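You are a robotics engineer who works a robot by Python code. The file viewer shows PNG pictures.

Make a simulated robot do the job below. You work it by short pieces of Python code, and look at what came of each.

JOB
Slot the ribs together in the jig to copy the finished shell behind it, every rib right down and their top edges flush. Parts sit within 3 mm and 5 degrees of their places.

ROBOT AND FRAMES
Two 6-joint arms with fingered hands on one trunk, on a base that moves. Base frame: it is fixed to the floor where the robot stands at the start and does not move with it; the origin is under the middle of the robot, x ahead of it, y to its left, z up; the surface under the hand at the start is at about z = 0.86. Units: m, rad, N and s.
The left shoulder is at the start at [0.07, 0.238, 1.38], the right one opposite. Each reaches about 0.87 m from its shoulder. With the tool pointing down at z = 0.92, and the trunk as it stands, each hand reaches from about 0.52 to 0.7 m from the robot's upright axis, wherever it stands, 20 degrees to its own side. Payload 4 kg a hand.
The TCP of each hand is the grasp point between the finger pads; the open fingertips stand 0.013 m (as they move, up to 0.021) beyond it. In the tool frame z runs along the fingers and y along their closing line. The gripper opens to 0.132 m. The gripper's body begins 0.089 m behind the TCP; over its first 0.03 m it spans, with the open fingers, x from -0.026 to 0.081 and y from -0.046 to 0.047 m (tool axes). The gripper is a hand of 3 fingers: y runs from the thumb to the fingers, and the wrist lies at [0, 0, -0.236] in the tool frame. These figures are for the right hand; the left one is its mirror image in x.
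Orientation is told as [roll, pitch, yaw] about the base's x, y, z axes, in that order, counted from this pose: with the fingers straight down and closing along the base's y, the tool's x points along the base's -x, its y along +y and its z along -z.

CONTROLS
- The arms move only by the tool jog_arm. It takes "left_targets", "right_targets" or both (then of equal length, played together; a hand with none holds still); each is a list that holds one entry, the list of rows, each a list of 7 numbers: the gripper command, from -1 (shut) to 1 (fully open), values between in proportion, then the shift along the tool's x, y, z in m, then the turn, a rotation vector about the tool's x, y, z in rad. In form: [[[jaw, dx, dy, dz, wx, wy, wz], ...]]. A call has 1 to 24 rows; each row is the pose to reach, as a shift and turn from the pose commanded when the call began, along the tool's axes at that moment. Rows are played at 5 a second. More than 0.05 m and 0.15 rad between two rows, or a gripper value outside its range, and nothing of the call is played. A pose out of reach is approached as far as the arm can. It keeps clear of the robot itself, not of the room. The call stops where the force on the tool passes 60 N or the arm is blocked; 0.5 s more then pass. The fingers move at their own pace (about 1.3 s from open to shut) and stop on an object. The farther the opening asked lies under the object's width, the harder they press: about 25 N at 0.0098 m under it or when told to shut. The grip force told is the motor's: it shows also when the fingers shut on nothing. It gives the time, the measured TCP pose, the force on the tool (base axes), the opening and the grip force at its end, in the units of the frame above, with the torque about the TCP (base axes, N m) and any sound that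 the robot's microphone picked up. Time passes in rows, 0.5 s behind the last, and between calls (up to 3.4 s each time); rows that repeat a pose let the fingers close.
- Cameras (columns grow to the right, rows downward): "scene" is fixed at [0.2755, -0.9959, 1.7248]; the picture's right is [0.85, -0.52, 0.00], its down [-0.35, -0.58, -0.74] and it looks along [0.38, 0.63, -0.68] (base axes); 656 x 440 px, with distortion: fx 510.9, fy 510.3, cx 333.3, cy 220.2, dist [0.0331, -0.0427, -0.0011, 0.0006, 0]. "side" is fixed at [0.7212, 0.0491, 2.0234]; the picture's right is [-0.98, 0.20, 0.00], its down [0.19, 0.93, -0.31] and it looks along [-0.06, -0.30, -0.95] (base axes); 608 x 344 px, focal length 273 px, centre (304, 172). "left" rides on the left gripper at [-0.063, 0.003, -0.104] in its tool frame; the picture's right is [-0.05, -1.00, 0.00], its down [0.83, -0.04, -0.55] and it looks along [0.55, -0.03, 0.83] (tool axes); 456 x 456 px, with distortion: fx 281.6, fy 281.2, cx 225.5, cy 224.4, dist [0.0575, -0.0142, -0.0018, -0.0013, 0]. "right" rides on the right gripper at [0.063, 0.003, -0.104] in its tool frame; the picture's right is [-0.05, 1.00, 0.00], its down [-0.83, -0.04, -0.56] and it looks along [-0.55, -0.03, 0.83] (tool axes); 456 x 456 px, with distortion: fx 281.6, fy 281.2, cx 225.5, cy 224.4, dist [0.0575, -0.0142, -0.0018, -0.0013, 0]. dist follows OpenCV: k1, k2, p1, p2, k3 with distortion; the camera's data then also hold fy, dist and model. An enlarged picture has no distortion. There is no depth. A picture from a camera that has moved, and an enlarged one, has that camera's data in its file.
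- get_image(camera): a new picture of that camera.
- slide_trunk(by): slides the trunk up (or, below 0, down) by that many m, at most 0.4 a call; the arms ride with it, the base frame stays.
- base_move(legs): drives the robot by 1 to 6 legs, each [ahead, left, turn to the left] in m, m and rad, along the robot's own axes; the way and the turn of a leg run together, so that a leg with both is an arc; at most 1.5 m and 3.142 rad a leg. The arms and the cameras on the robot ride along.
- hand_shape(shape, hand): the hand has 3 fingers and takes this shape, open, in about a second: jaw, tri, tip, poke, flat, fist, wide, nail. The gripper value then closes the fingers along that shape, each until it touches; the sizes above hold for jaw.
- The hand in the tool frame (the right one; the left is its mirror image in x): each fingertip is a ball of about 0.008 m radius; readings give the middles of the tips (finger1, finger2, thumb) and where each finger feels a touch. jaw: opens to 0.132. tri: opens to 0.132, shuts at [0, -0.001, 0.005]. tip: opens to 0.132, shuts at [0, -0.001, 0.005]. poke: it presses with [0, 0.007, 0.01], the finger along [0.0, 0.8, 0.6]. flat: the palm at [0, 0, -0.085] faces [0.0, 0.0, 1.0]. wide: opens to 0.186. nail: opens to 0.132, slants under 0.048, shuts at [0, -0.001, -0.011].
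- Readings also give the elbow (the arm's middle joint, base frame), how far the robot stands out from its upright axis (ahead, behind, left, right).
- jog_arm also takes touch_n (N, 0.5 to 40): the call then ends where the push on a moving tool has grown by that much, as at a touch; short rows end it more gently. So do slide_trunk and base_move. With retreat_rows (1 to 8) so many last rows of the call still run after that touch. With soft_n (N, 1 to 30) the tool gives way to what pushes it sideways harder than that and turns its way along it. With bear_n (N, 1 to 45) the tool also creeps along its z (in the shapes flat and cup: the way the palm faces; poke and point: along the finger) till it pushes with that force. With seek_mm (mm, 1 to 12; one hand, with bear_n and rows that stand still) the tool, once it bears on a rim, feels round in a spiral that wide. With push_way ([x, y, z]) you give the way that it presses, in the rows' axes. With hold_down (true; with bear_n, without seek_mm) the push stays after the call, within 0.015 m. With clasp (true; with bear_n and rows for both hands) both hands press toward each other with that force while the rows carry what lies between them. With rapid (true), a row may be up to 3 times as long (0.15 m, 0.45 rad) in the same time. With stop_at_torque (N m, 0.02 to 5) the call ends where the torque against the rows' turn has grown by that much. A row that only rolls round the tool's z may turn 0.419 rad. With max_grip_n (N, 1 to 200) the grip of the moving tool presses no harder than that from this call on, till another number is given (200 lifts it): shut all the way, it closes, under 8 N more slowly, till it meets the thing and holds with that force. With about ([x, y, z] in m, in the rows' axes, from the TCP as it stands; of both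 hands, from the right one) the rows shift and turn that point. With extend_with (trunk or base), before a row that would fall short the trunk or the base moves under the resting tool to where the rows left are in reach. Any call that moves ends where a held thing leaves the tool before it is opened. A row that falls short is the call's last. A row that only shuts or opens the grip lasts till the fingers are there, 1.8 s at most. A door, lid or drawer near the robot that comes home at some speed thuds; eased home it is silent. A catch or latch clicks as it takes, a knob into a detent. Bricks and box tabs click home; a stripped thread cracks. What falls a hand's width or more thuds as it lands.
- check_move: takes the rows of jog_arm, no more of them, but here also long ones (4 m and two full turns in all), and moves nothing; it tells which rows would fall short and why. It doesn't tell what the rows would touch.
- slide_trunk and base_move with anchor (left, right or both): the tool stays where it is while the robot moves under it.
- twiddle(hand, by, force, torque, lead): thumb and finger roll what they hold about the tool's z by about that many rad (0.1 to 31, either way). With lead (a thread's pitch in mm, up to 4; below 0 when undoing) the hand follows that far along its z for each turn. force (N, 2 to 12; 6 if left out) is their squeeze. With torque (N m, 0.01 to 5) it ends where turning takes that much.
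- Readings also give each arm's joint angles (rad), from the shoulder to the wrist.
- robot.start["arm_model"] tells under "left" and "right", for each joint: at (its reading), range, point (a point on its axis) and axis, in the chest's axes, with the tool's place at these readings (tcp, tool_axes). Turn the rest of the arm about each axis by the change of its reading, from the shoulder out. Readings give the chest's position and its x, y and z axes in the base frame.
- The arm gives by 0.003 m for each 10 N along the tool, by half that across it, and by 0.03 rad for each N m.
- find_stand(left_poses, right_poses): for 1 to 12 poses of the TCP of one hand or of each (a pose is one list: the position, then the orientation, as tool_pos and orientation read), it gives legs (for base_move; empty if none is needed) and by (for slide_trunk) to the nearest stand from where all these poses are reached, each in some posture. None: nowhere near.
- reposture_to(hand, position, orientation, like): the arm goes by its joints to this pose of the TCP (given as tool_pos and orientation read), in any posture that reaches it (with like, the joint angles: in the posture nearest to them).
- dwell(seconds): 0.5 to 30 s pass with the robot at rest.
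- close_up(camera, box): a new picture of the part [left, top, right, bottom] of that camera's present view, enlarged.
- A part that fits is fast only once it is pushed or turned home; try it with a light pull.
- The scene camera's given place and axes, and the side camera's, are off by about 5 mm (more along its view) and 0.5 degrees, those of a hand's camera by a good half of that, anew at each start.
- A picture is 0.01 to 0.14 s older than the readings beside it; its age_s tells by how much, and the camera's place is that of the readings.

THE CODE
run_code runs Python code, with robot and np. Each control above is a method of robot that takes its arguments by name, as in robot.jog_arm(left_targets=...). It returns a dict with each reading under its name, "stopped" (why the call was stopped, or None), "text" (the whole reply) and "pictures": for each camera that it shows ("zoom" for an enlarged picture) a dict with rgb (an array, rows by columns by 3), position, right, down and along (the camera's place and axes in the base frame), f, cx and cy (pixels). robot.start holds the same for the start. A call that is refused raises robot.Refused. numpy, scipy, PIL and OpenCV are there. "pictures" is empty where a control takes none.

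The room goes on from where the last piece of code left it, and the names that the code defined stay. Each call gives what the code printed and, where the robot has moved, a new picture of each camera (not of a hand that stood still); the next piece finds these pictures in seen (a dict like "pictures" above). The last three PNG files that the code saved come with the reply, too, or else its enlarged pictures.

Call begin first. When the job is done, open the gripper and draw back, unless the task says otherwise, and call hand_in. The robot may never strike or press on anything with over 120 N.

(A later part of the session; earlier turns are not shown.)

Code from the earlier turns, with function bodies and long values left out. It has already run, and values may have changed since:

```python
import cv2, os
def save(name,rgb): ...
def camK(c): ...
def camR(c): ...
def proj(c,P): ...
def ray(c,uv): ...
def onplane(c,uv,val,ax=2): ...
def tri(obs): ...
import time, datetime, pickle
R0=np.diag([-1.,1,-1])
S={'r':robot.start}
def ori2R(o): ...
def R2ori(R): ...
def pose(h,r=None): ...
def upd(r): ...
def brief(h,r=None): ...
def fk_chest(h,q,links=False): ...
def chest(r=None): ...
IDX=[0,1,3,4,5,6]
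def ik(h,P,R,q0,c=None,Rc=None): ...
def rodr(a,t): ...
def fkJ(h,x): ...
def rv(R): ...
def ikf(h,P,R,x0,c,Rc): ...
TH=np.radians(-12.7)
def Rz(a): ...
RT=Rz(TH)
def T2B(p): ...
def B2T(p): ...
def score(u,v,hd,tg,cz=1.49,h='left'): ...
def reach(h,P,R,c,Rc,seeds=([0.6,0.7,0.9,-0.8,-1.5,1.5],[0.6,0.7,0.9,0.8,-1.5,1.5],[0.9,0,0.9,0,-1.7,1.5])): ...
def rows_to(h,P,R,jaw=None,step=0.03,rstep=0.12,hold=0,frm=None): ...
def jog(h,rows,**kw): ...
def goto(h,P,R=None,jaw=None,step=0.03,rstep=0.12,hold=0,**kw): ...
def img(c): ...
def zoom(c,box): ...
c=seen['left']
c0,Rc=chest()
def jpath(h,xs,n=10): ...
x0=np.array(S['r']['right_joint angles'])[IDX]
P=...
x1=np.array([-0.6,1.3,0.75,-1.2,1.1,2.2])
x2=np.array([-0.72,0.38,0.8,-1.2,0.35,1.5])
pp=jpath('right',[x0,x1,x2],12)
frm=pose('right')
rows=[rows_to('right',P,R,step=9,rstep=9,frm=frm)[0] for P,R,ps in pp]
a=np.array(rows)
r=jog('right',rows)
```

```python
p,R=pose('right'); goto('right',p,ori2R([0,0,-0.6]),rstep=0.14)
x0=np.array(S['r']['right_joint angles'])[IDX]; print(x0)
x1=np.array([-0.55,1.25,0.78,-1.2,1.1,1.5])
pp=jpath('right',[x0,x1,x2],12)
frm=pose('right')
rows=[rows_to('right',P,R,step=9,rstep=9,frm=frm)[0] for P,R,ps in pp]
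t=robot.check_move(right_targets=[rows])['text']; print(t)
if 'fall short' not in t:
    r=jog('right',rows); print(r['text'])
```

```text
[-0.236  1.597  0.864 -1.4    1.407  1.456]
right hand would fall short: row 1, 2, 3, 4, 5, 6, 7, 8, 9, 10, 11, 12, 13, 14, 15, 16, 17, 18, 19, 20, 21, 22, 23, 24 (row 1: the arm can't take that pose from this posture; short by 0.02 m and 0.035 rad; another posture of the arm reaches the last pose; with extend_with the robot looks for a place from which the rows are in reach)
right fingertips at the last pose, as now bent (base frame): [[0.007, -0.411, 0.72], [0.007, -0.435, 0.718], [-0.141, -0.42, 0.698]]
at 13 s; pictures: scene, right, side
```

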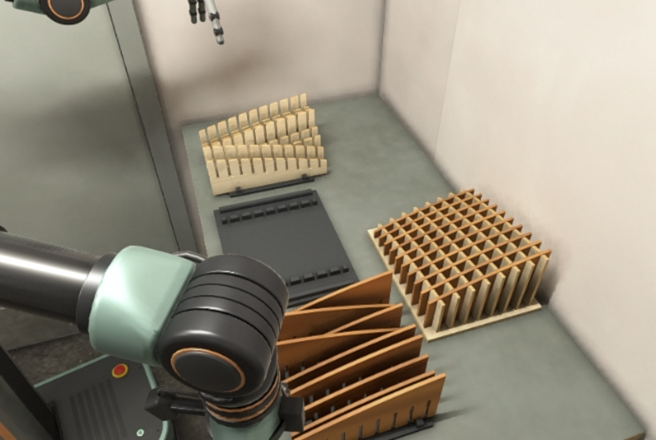

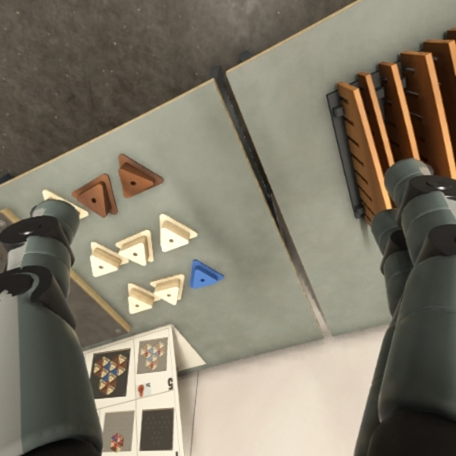

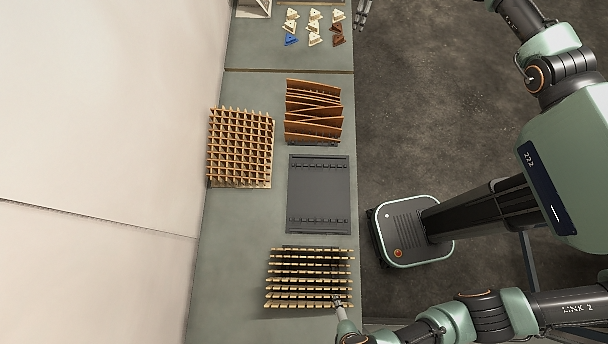

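```python
def repost(h,x):
    c0,Rc=chest(); P,R,J,ps=fkJ(h,np.array(x,float)); q=np.zeros(7); q[IDX]=x
    r=upd(robot.reposture_to(hand=h,position=list(map(float,c0+Rc@P)),orientation=list(map(float,R2ori(Rc@R))),like=list(map(float,q))))
    brief(h); print(r[h+'_joint angles']); return r
repost('right',[-0.7,1.2,0.78,-1.2,1.1,1.5])
r=repost('right',x2); print(r['stands out'])
```

```text
right p [0.0893, -0.7137, 0.9576] o [0.029, 0.238, -0.995] F [-0.2, 0.5, 0.1] T [-0.01, 0.0, -0.01] w 0.1319 g 0.2 stop None
[-0.773, 1.229, 0.0, 0.82, -1.133, 1.068, 1.501]
right p [-0.0618, -0.4274, 0.7095] o [0.146, 0.089, -1.575] F [-0.1, 0.3, -0.3] T [0.02, 0.05, 0.03] w 0.1319 g 0.2 stop None
[-0.719, 0.38, 0.0, 0.796, -1.19, 0.353, 1.491]
[0.745, 0.235, 0.321, 0.492]
at 18 s; pictures: scene, right, side
```

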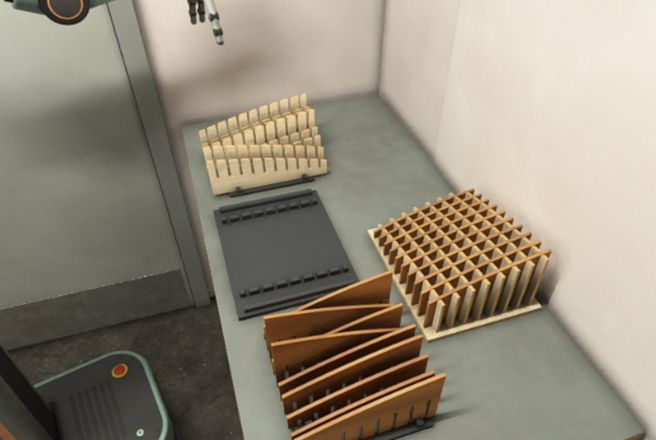

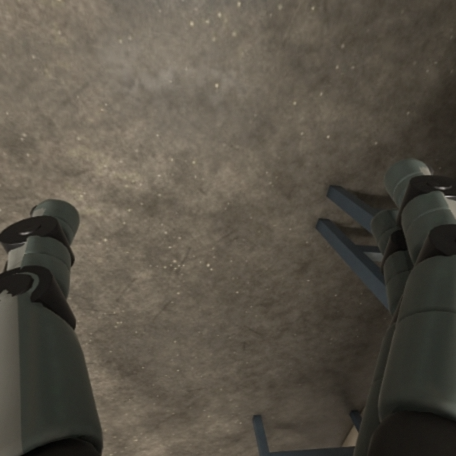

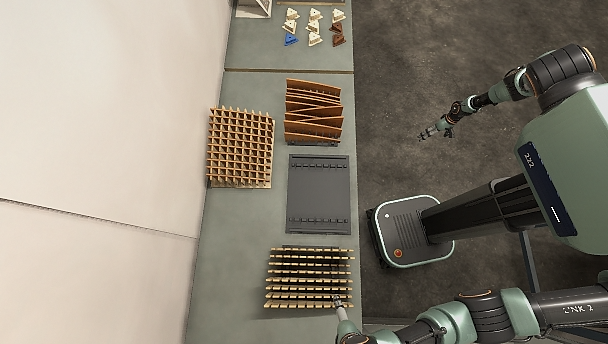

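```python
SZ=dict(scene=(656,440),side=(608,344),left=(456,456),right=(456,456))
def mosaic(cam,box,zf=6.0,rep=1):
    W,H=SZ[cam]; tw,th=W/zf,H/zf
    l,t,rr,b=box
    nx=int(np.ceil((rr-l-tw)/(tw*0.88)))+1 if rr-l>tw else 1
    ny=int(np.ceil((b-t-th)/(th*0.88)))+1 if b-t>th else 1
    xs=np.linspace(l,rr-tw,nx) if nx>1 else [(l+rr-tw)/2]; ys=np.linspace(t,b-th,ny) if ny>1 else [(t+b-th)/2]
    tiles=[]
    for y in ys:
        for x in xs:
            x=min(max(x,0),W-tw); y=min(max(y,0),H-th)
            for k in range(rep): tiles.append(zoom(cam,[x,y,x+tw,y+th]))
    f=float(np.median([q['f'] for q in tiles]))
    x0=min(-q['cx']*f/q['f'] for q in tiles); x1=max((W-q['cx'])*f/q['f'] for q in tiles)
    y0=min(-q['cy']*f/q['f'] for q in tiles); y1=max((H-q['cy'])*f/q['f'] for q in tiles)
    w,h=int(x1-x0),int(y1-y0); acc=np.zeros((h,w,3),np.float32); wt=np.zeros((h,w),np.float32)
    wy,wx=np.mgrid[0:H,0:W]; ww=np.minimum(np.minimum(wx,W-1-wx),np.minimum(wy,H-1-wy)).clip(0,12).astype(np.float32)
    for q in tiles:
        s=f/q['f']; M=np.array([[s,0,-q['cx']*s-x0],[0,s,-q['cy']*s-y0]])
        k=cv2.warpAffine(ww,M,(w,h)); acc+=cv2.warpAffine(q['rgb'].astype(np.float32),M,(w,h),flags=cv2.INTER_CUBIC,borderMode=cv2.BORDER_REPLICATE)*k[...,None]; wt+=k
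    o={k:tiles[0][k] for k in ('position','right','down','along')}
    o.update(f=f,cx=-x0,cy=-y0,rgb=(acc/np.maximum(wt,1e-6)[...,None]).clip(0,255).astype(np.uint8),cam=cam)
    o['tiles']=[(q['f'],q['cx'],q['cy'],tuple(q['along'])) for q in tiles]
    return o
t=time.time()
MS0=mosaic('scene',[185,80,565,440]); print(time.time()-t,MS0['rgb'].shape,MS0['tiles'][:6])
MD0=mosaic('side',[190,65,375,322]); print(time.time()-t,MD0['rgb'].shape,MD0['tiles'][:3])
save('ms0.png',MS0['rgb']); save('md0.png',MD0['rgb'])
print(os.getcwd())
```

```text
36.29857063293457 (2164, 2277, 3) [(3074.8, 890.2, 843.5, (np.float64(0.3827), np.float64(0.6305), np.float64(-0.6753))), (3065.5, 348.3, 842.3, (np.float64(0.3827), np.float64(0.6305), np.float64(-0.6753))), (3072.4, -192.2, 843.0, (np.float64(0.3827), np.float64(0.6305), np.float64(-0.6753))), (3091.1, -737.1, 845.2, (np.float64(0.3827), np.float64(0.6305), np.float64(-0.6753))), (3072.4, 890.1, 499.4, (np.float64(0.3827), np.float64(0.6305), np.float64(-0.6753))), (3065.5, 348.3, 499.1, (np.float64(0.3827), np.float64(0.6305), np.float64(-0.6753)))]
43.37538743019104 (1542, 1111, 3) [(1640.5, 684.2, 642.3, (np.float64(-0.0612), np.float64(-0.305), np.float64(-0.9504))), (1640.5, 181.9, 642.3, (np.float64(-0.0612), np.float64(-0.305), np.float64(-0.9504))), (1640.5, 684.2, 342.8, (np.float64(-0.0612), np.float64(-0.305), np.float64(-0.9504)))]
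/workdir/runs/start0
at 18 s; pictures: md0.png
```

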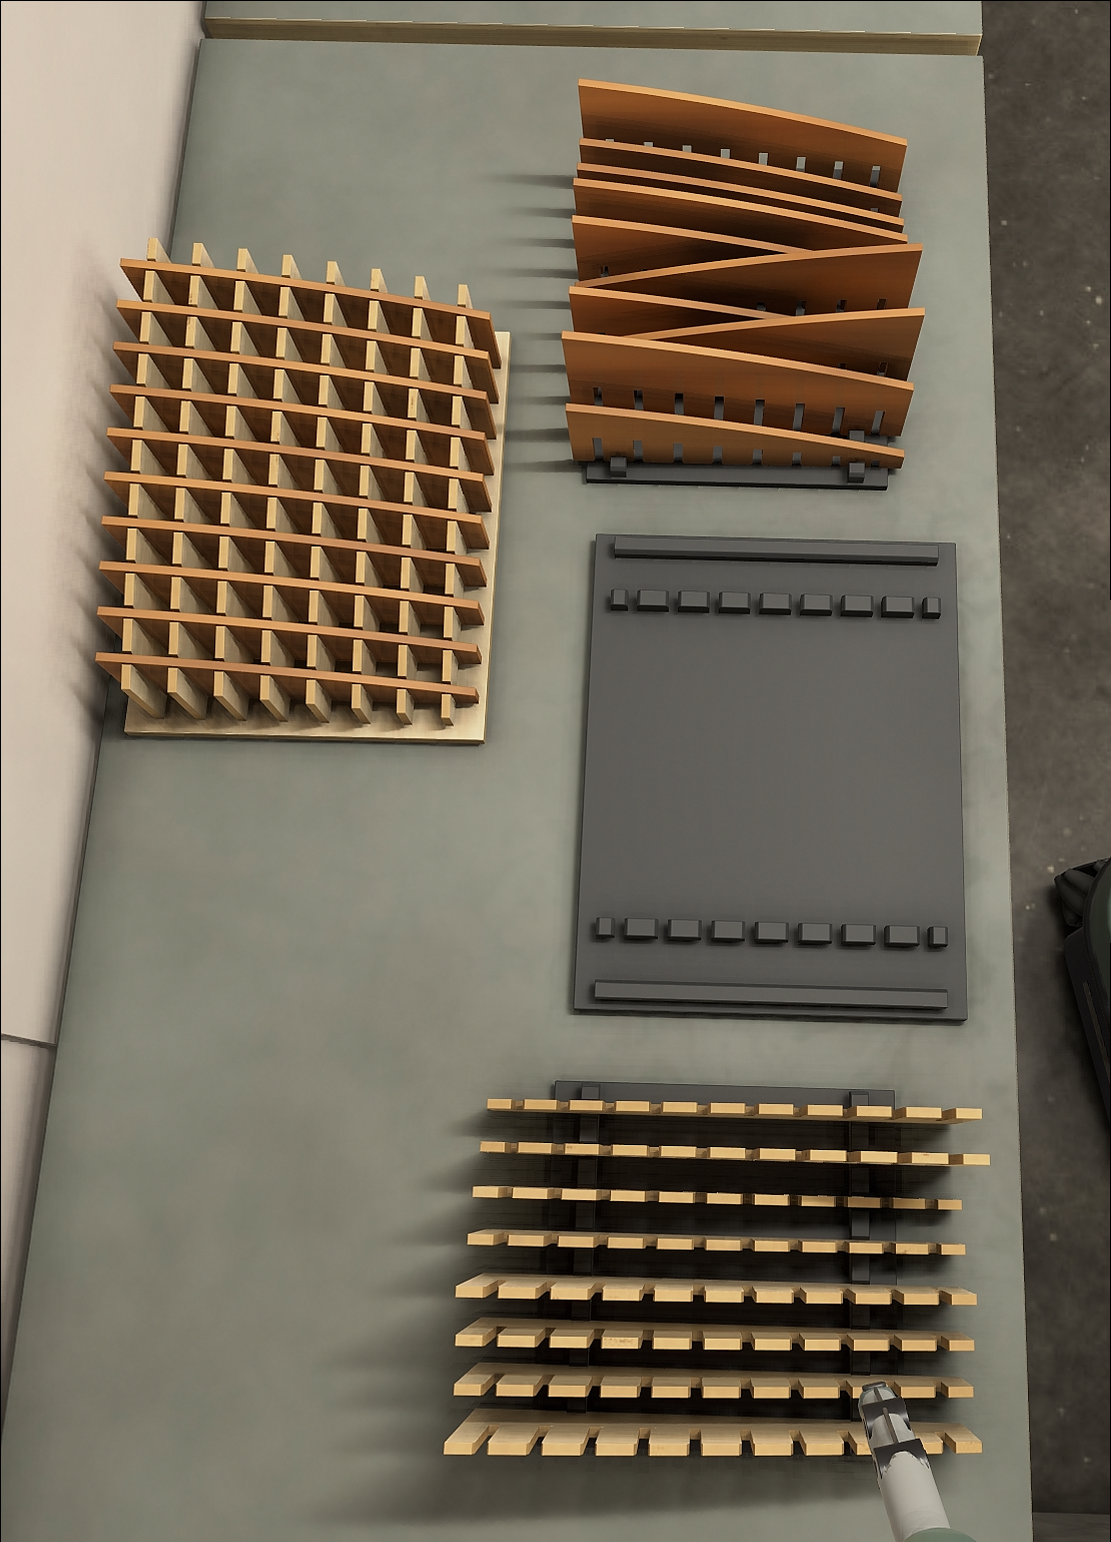

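```python
a=MS0['rgb']
save('a.png',a[0:800,50:1000]); save('b.png',a[600:1600,1050:2277]); save('c.png',a[600:1500,120:1120])
```

```text
at 18 s; pictures: a.png, b.png, c.png
```

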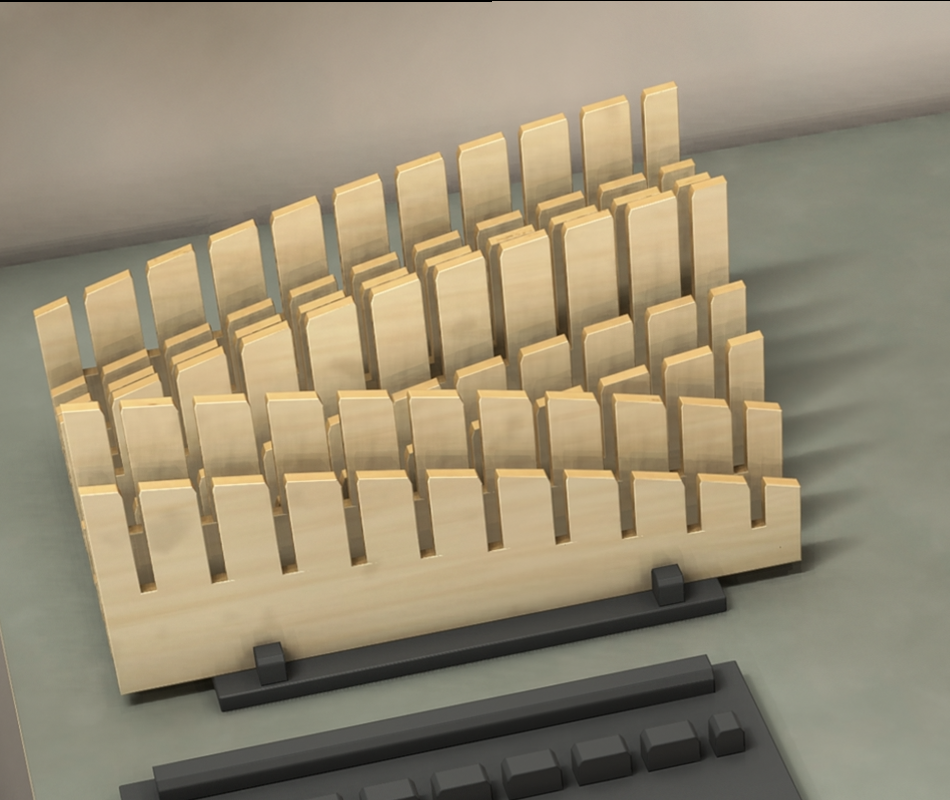

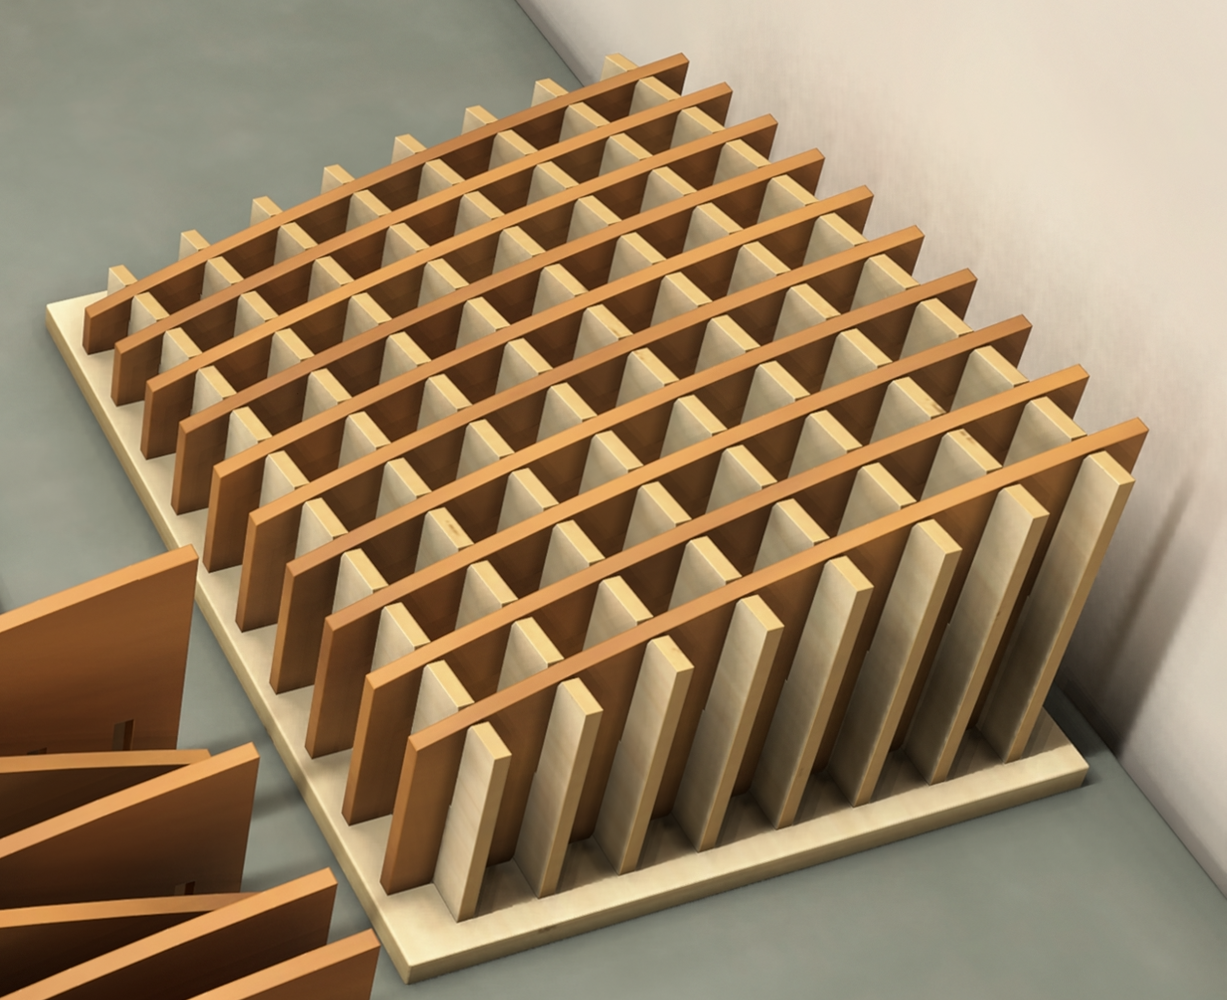

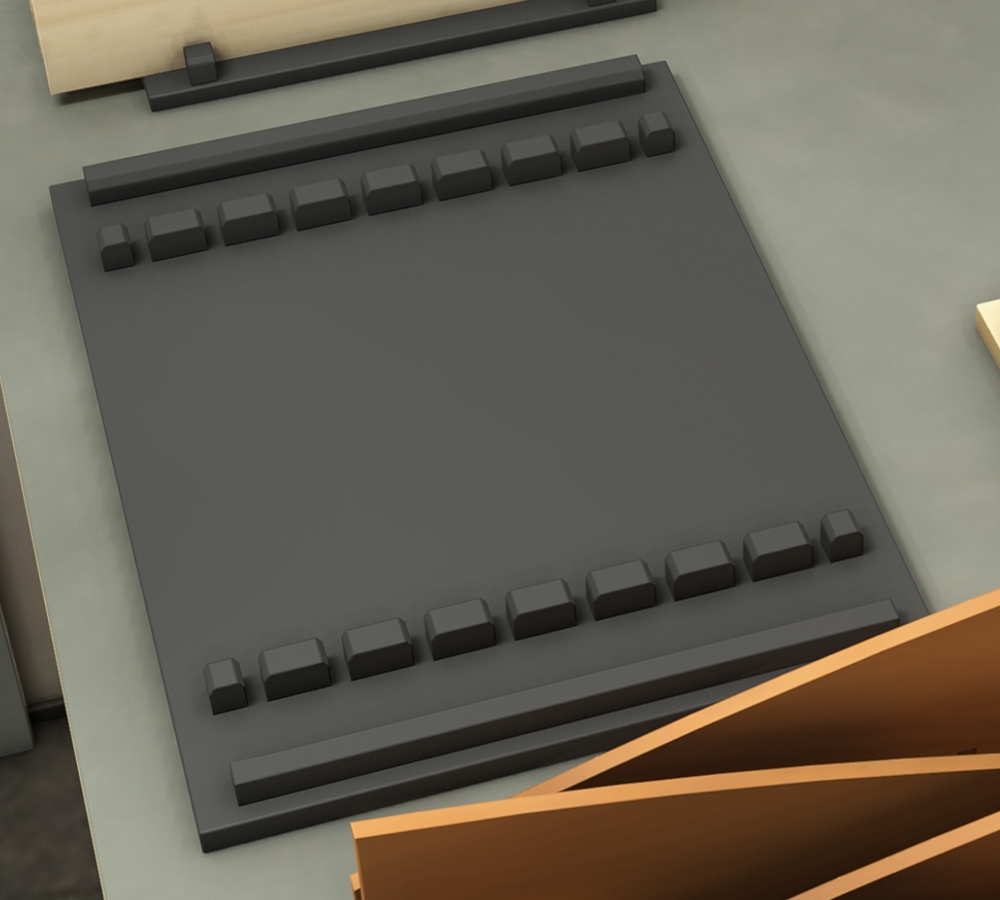

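```python
save('a.png',a[1100:2164,420:1650])
```

```text
at 18 s; pictures: a.png
```

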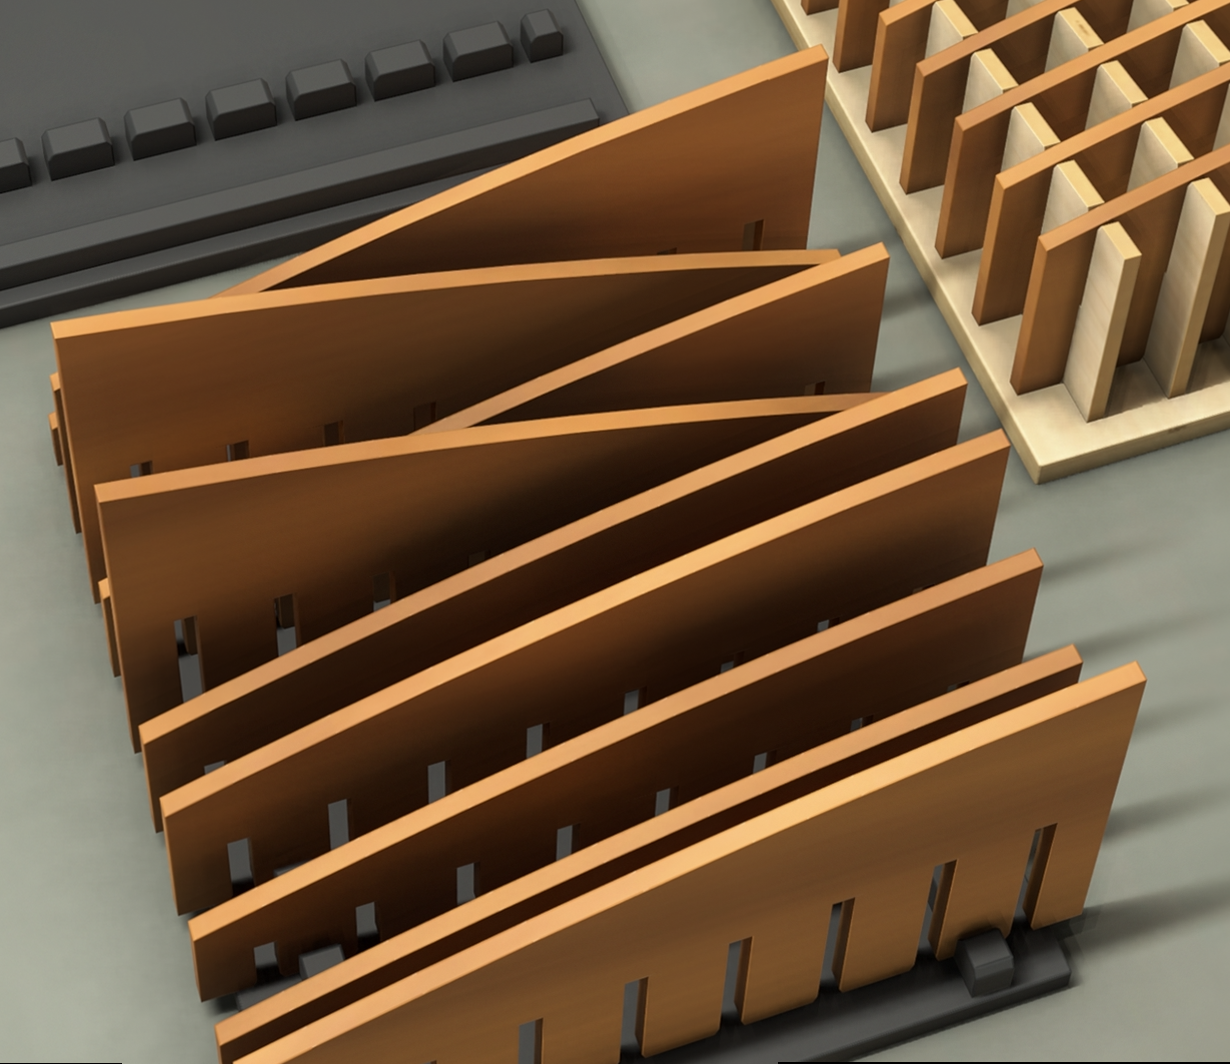

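```python
HD=TH-np.radians(15)
def rpose():
    c,Rc=chest(); return np.array(S['r']['robot x, y, heading'][:2]),np.arctan2(Rc[1,0],Rc[0,0])
def base_to(xy,hd=None,**kw):
    p,h=rpose(); legs=[]
    if hd is not None and abs(hd-h)>0.02: legs.append([0,0,float(hd-h)]); h=hd
    d=Rz(h).T@np.r_[np.array(xy)[:2]-p,0]
    if np.linalg.norm(d)>0.004: legs.append([float(d[0]),float(d[1]),0])
    if not legs: return S['r']
    r=upd(robot.base_move(legs=legs,**kw))
    if r['stopped']: print('STOPPED',r['stopped'])
    return r
r=base_to(T2B([0.0,-0.15,0]),HD); print(r['text'])
def rel2B(p):
    c,Rc=chest(); h=np.arctan2(Rc[1,0],Rc[0,0]); return np.r_[(c+Rz(h)@np.r_[p[:2],0])[:2],p[2]]
def RTy(yaw,pitch=0,roll=0): return RT@Rz(yaw)@rodr([0,1,0],pitch)@rodr([1,0,0],roll)@R0
r=goto('left',rel2B([0.62,0.40,1.19]),RTy(0)); brief('left')
r=goto('left',rel2B([0.46,0.58,1.19]),RTy(0)); print(r['text'])
```

```text
clock: 21.7
left_tool_pos: [0.657, -0.2493, 1.2151]
left_orientation: [0.004, 0.002, -0.494]
left_contact_force: [-0.4, -0.2, 0.7]
left_ft_torque: [0.01, -0.01, 0.0]
left_width: 0.1319
left_finger_force: 0.0
left_shape: jaw
left_fingertips: [[-0.0116, 0.0738, 0.0054], [0.0119, 0.0737, 0.0048], [-0.0002, -0.0746, 0.0034]]
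left_joint angles: [1.016, 0.0, 0.0, 0.997, -0.002, -2.011, 1.571]
left_elbow: [0.3924, -0.1043, 1.344]
right_tool_pos: [-0.2937, -0.4922, 0.7098]
right_orientation: [0.147, 0.092, -2.07]
right_contact_force: [1.0, 0.1, -0.6]
right_ft_torque: [-0.01, 0.0, 0.02]
right_width: 0.1319
right_finger_force: 0.0
right_shape: jaw
right_fingertips: [[0.0125, 0.0741, 0.0047], [-0.0114, 0.0744, 0.0048], [0.0004, -0.0749, 0.0045]]
right_joint angles: [-0.721, 0.382, 0.0, 0.798, -1.192, 0.353, 1.492]
right_elbow: [-0.2965, -0.4123, 1.2472]
trunk travel left (down, up): [-0.936, 0.004]
robot x, y, heading: [-0.0375, -0.1452, -0.49]
stands out: [0.746, 0.267, 0.319, 0.493]
chest position: [-0.0349, -0.1487, 1.49]
chest axes: [[0.8808, -0.4736, -0.0018], [0.4736, 0.8808, 0.0017], [0.0008, -0.0023, 1.0]]
!! left hand out of reach, approached as far as the arm can row 2 (row 2: joint 5 at its end (1 is at the shoulder); short by 0.028 m and 0.052 rad)
left p [0.6665, -0.2205, 1.2119] o [0.002, 0.003, -0.449] F [1.1, 0.3, -0.1] T [0.01, -0.01, -0.01] w 0.1319 g 0.0 stop None
!! left hand out of reach, approached as far as the arm can row 1 (row 1: joint 5 at its end (1 is at the shoulder); short by 0.029 m and 0.017 rad)
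clock: 23.3
left_tool_pos: [0.6667, -0.2207, 1.2119]
left_orientation: [0.001, 0.002, -0.451]
left_contact_force: [-0.2, 0.1, -0.4]
left_ft_torque: [-0.02, 0.0, 0.0]
left_width: 0.1319
left_finger_force: 0.0
left_shape: jaw
left_fingertips: [[-0.0116, 0.0738, 0.0054], [0.0119, 0.0737, 0.0048], [-0.0002, -0.0746, 0.0034]]
left_joint angles: [0.998, 0.056, 0.0, 1.011, 0.031, -2.011, 1.581]
left_elbow: [0.3998, -0.0878, 1.3392]
left hand out of reach, approached as far as the arm can: row 1 (row 1: joint 5 at its end (1 is at the shoulder); short by 0.029 m and 0.017 rad)
right_tool_pos: [-0.2927, -0.4912, 0.7098]
right_orientation: [0.146, 0.09, -2.069]
right_contact_force: [0.3, -0.2, 0.7]
right_ft_torque: [0.03, 0.01, 0.02]
right_width: 0.1319
right_finger_force: 0.1
right_shape: jaw
right_fingertips: [[0.0125, 0.0741, 0.0047], [-0.0114, 0.0744, 0.0048], [0.0004, -0.0749, 0.0045]]
right_joint angles: [-0.721, 0.382, 0.0, 0.799, -1.192, 0.351, 1.494]
right_elbow: [-0.2976, -0.4108, 1.2477]
left joints allow a turn about the tool's z of: [4.538, -1.396]
trunk travel left (down, up): [-0.936, 0.004]
robot x, y, heading: [-0.0375, -0.1451, -0.49]
stands out: [0.743, 0.267, 0.35, 0.492]
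chest position: [-0.0339, -0.1467, 1.4894]
chest axes: [[0.8808, -0.4734, -0.0014], [0.4735, 0.8808, 0.0006], [0.001, -0.0012, 1.0]]
at 23 s; pictures: scene, right, left, side
```

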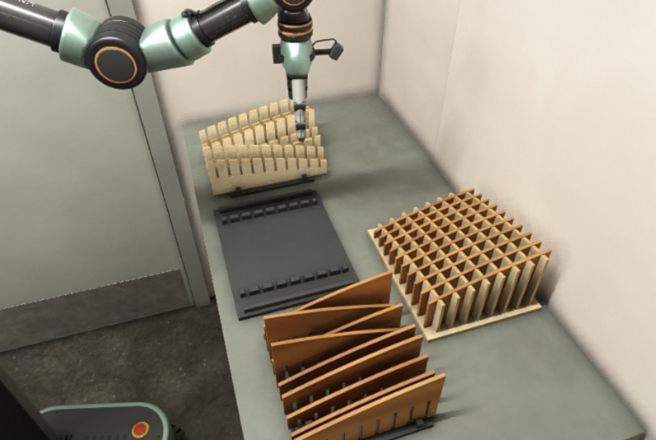

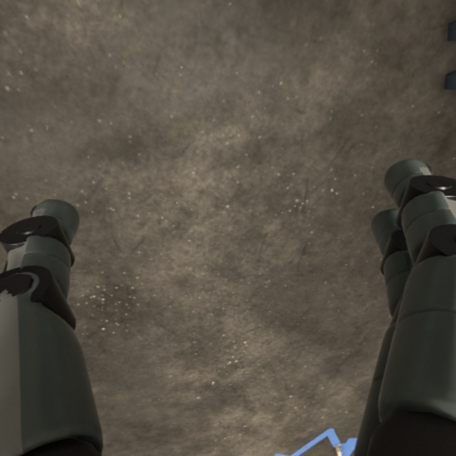

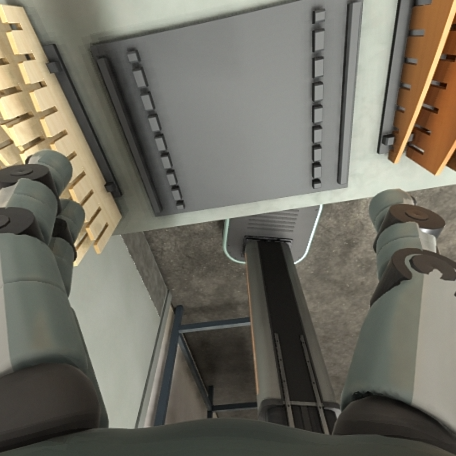

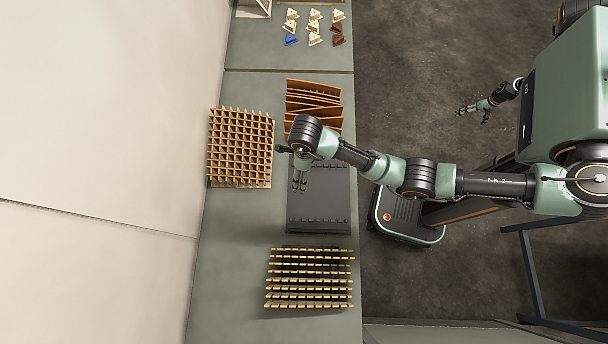

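```python
r=goto('left',rel2B([0.645,0.29,1.13]),ori2R([0,0,-0.45])); brief('left')
r=goto('left',rel2B([0.60,0.48,1.13]),RTy(0)); brief('left')
r=goto('left',rel2B([0.46,0.58,1.14]),RTy(0)); print(r['text'])
```

```text
left p [0.6702, -0.1974, 1.1294] o [0.002, -0.002, -0.451] F [-0.1, -0.1, 0.5] T [0.0, -0.01, 0.0] w 0.1319 g 0.1 stop None
left p [0.7228, -0.0071, 1.132] o [-0.005, 0.005, -0.222] F [0.4, 0.0, 0.6] T [-0.03, 0.03, 0.01] w 0.1319 g 0.1 stop None
clock: 29.3
left_tool_pos: [0.6455, 0.148, 1.1388]
left_orientation: [0.001, -0.004, -0.217]
left_contact_force: [0.5, 0.5, 0.3]
left_ft_torque: [-0.01, 0.05, -0.01]
left_width: 0.1319
left_finger_force: 0.1
left_shape: jaw
left_fingertips: [[-0.0116, 0.0738, 0.0054], [0.0119, 0.0737, 0.0048], [-0.0002, -0.0746, 0.0034]]
left_joint angles: [0.325, 0.972, 0.0, 1.365, 0.927, -1.772, 1.674]
left_elbow: [0.3417, 0.2259, 1.3316]
right_tool_pos: [-0.2928, -0.4899, 0.7105]
right_orientation: [0.146, 0.088, -2.069]
right_contact_force: [0.3, -0.5, -0.7]
right_ft_torque: [-0.02, 0.02, 0.0]
right_width: 0.1319
right_finger_force: 0.1
right_shape: jaw
right_fingertips: [[0.0125, 0.0741, 0.0047], [-0.0114, 0.0744, 0.0048], [0.0004, -0.0749, 0.0045]]
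right_joint angles: [-0.721, 0.382, 0.0, 0.799, -1.196, 0.351, 1.496]
right_elbow: [-0.2976, -0.4108, 1.2477]
left joints allow a turn about the tool's z of: [4.538, -1.222]
trunk travel left (down, up): [-0.936, 0.004]
robot x, y, heading: [-0.0375, -0.1451, -0.49]
stands out: [0.546, 0.267, 0.666, 0.491]
chest position: [-0.035, -0.1446, 1.4891]
chest axes: [[0.8809, -0.4734, -0.0004], [0.4734, 0.8809, -0.0006], [0.0007, 0.0003, 1.0]]
at 29 s; pictures: scene, left, side
```

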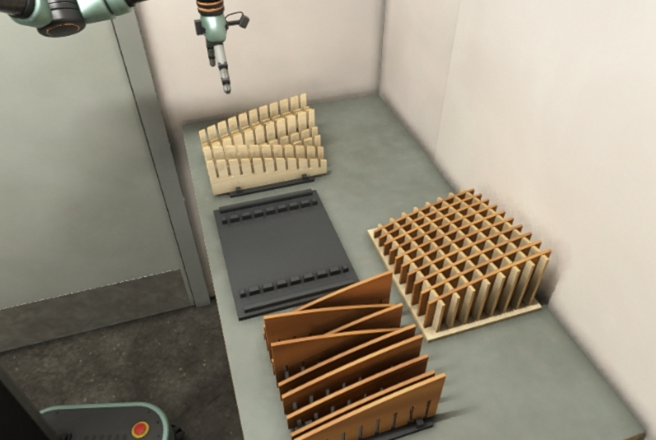

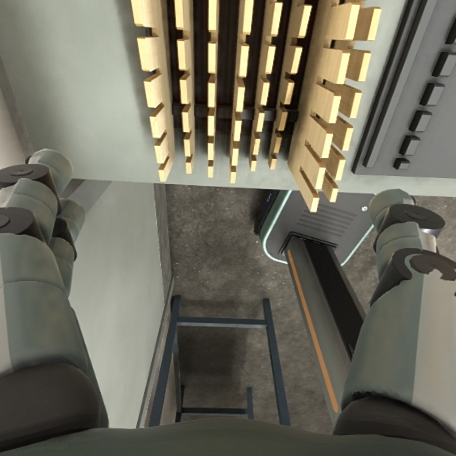

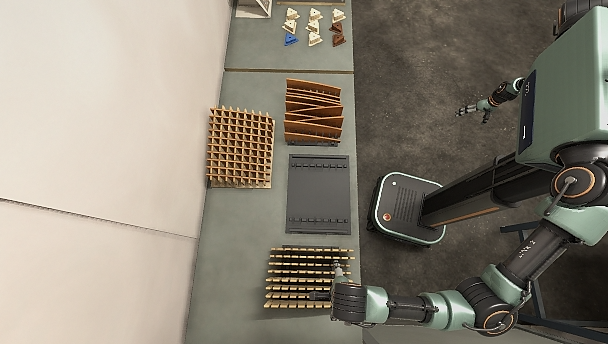

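```python
SW=np.array([0.46,0.58])
def stand_for(u,v):
    p,h=rpose(); return T2B([u,v,0])[:2]-(Rz(h)@np.r_[SW,0])[:2]
def carry(u,v):
    # drive so that the TCP, as it stands, comes over (u,v)
    p,h=rpose(); P=pose('left')[0]; d=T2B([u,v,0])[:2]-P[:2]
    tgt=B2T(np.r_[p+d,0]); assert tgt[0]<0.185 and tgt[0]>-0.25 and tgt[1]<0.02,tgt
    return base_to(p+d)
def yawnow():
    R=RT.T@pose('left')[1]@R0.T; y=np.arctan2(R[1,0],R[0,0]); return y if y<1.45 else y-2*np.pi
def turn_to(yaw,z=None,rstep=0.14):
    while True:
        y=yawnow(); d=np.clip(yaw-y,-1.6,1.6); P=pose('left')[0].copy()
        if z is not None: P[2]=z
        r=goto('left',P,RTy(y+d),rstep=rstep)
        if abs(y+d-yaw)<1e-6 or r['stopped'] or any('out of reach' in k for k in r): return r
VW=[]
def view(zf=2.5,box=(0,0,456,330),tag=''):
    r=upd(robot.dwell(seconds=0.5)); m=mosaic('left',box,zf); m['tool']=pose('left'); m['tag']=tag; VW.append(m); print(len(VW)-1,tag,B2T(m['tool'][0]),m['rgb'].shape); return m
carry(0.76,-0.08); goto('left',pose('left')[0]*[1,1,0]+[0,0,1.08],RTy(0)); view(tag='jig y0')
turn_to(-np.pi/2,1.11); carry(0.64,-0.19); view(tag='jig y-90')
turn_to(-np.pi,1.11); carry(0.55,-0.08); view(tag='jig y-180')
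for i in range(3): save('abc'[i]+'.png',VW[i]['rgb'])
```

```text
0 jig y0 [ 0.7598 -0.0838  1.0787] (818, 1127, 3)
1 jig y-90 [ 0.6424 -0.1882  1.111 ] (818, 1127, 3)
2 jig y-180 [ 0.5504 -0.0797  1.111 ] (818, 1127, 3)
at 44 s; pictures: scene, right, left, side, a.png, b.png, c.png
```

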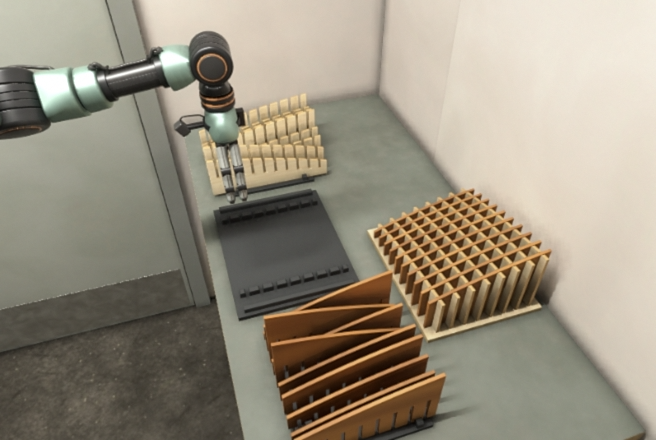

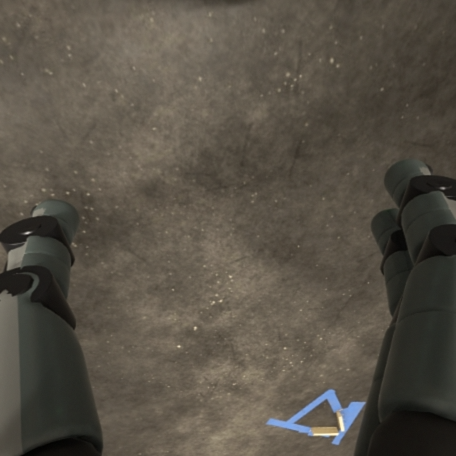

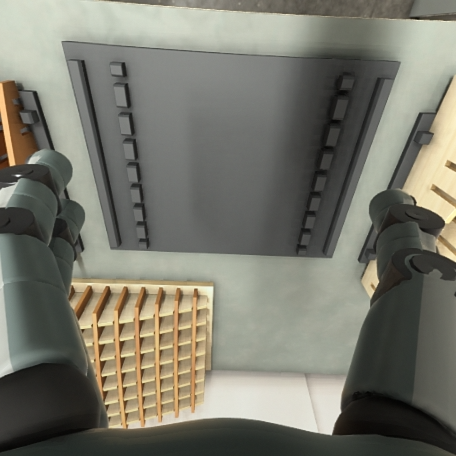

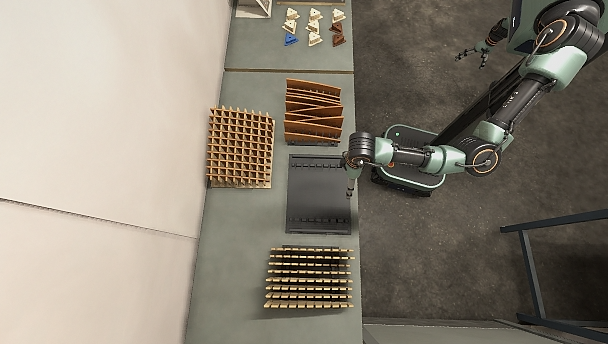

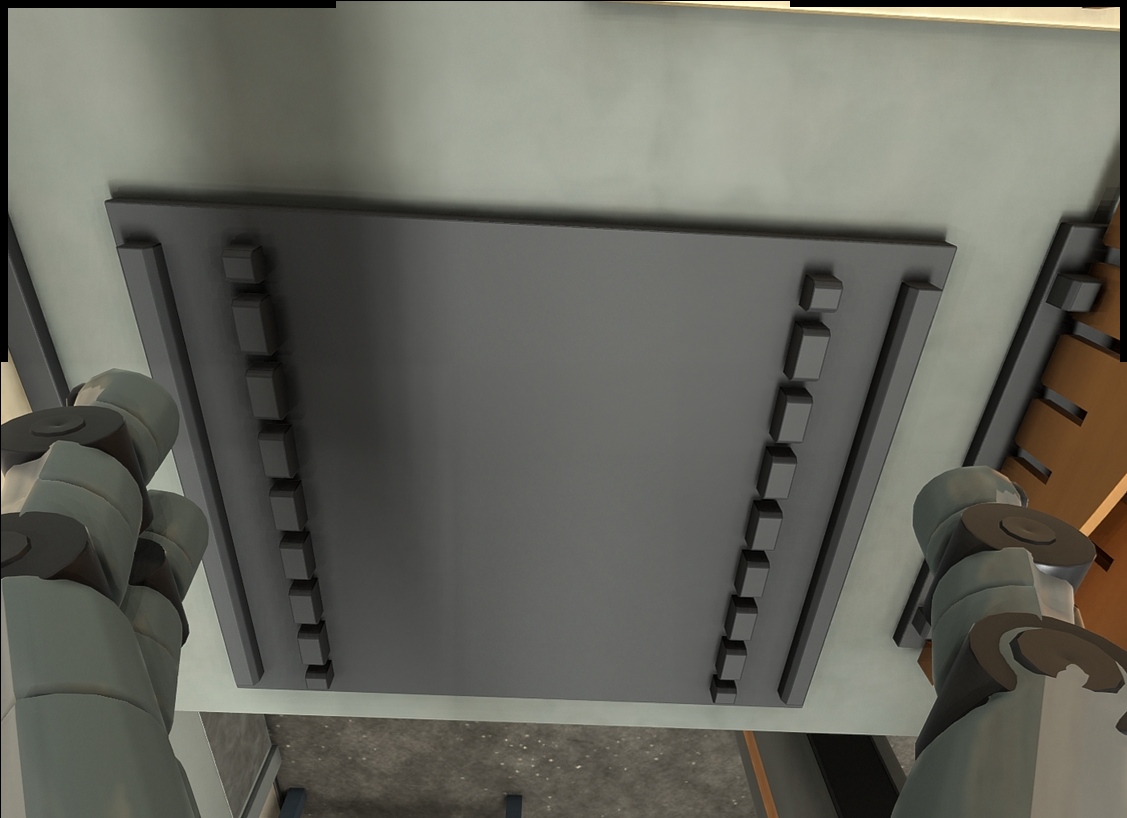

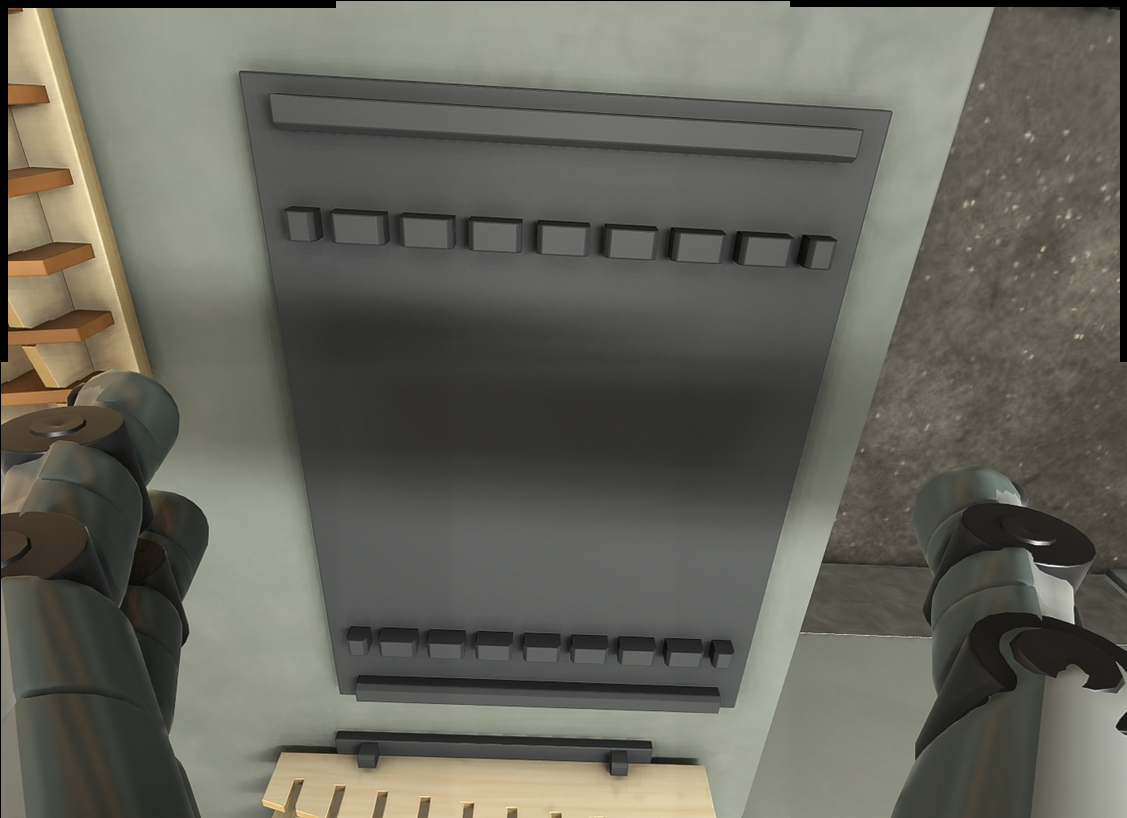

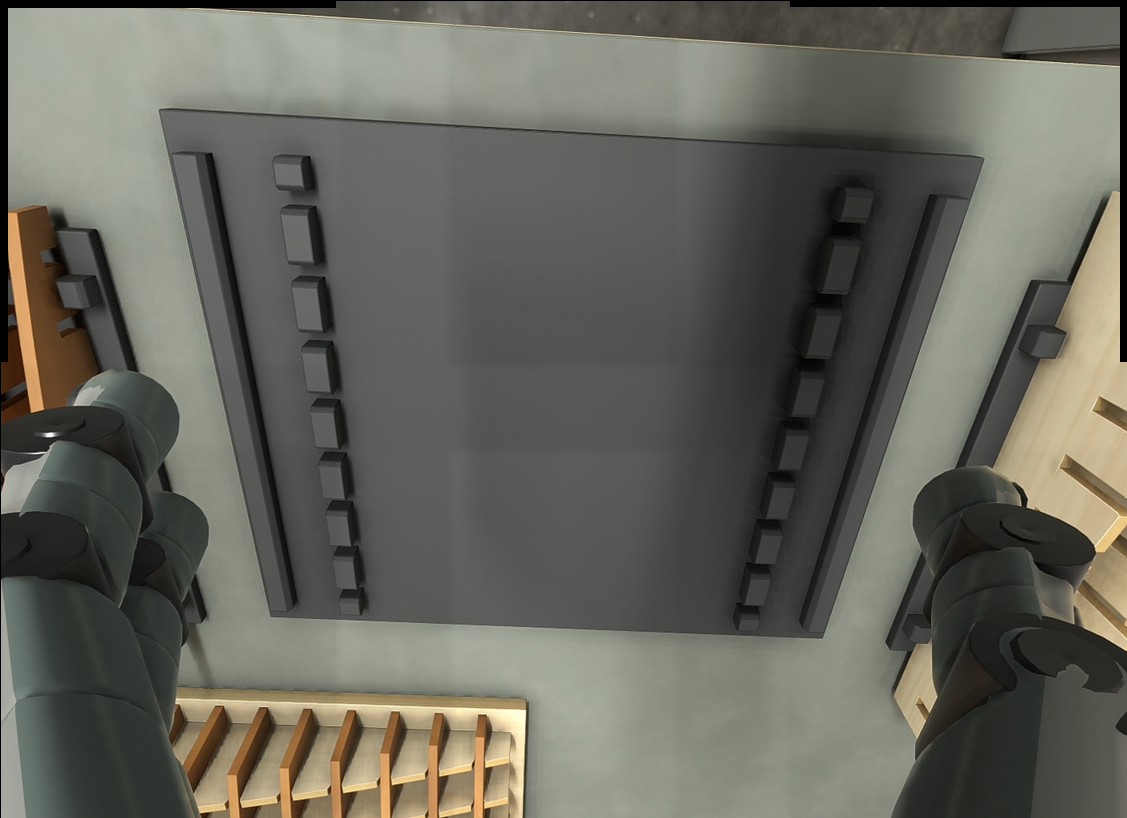

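```python
turn_to(-np.pi,1.14); carry(0.77,-0.26); view(tag='shell y-180')
carry(0.54,-0.43); view(tag='dark y-180')
carry(0.53,0.27); view(tag='light y-180')
for i in range(3): save('abc'[i]+'.png',VW[3+i]['rgb'])
```

```text
3 shell y-180 [ 0.7703 -0.2607  1.1391] (818, 1127, 3)
4 dark y-180 [ 0.542  -0.4269  1.1401] (818, 1127, 3)
5 light y-180 [0.5271 0.2858 1.1402] (818, 1127, 3)
at 56 s; pictures: scene, right, left, side, a.png, b.png, c.png
```

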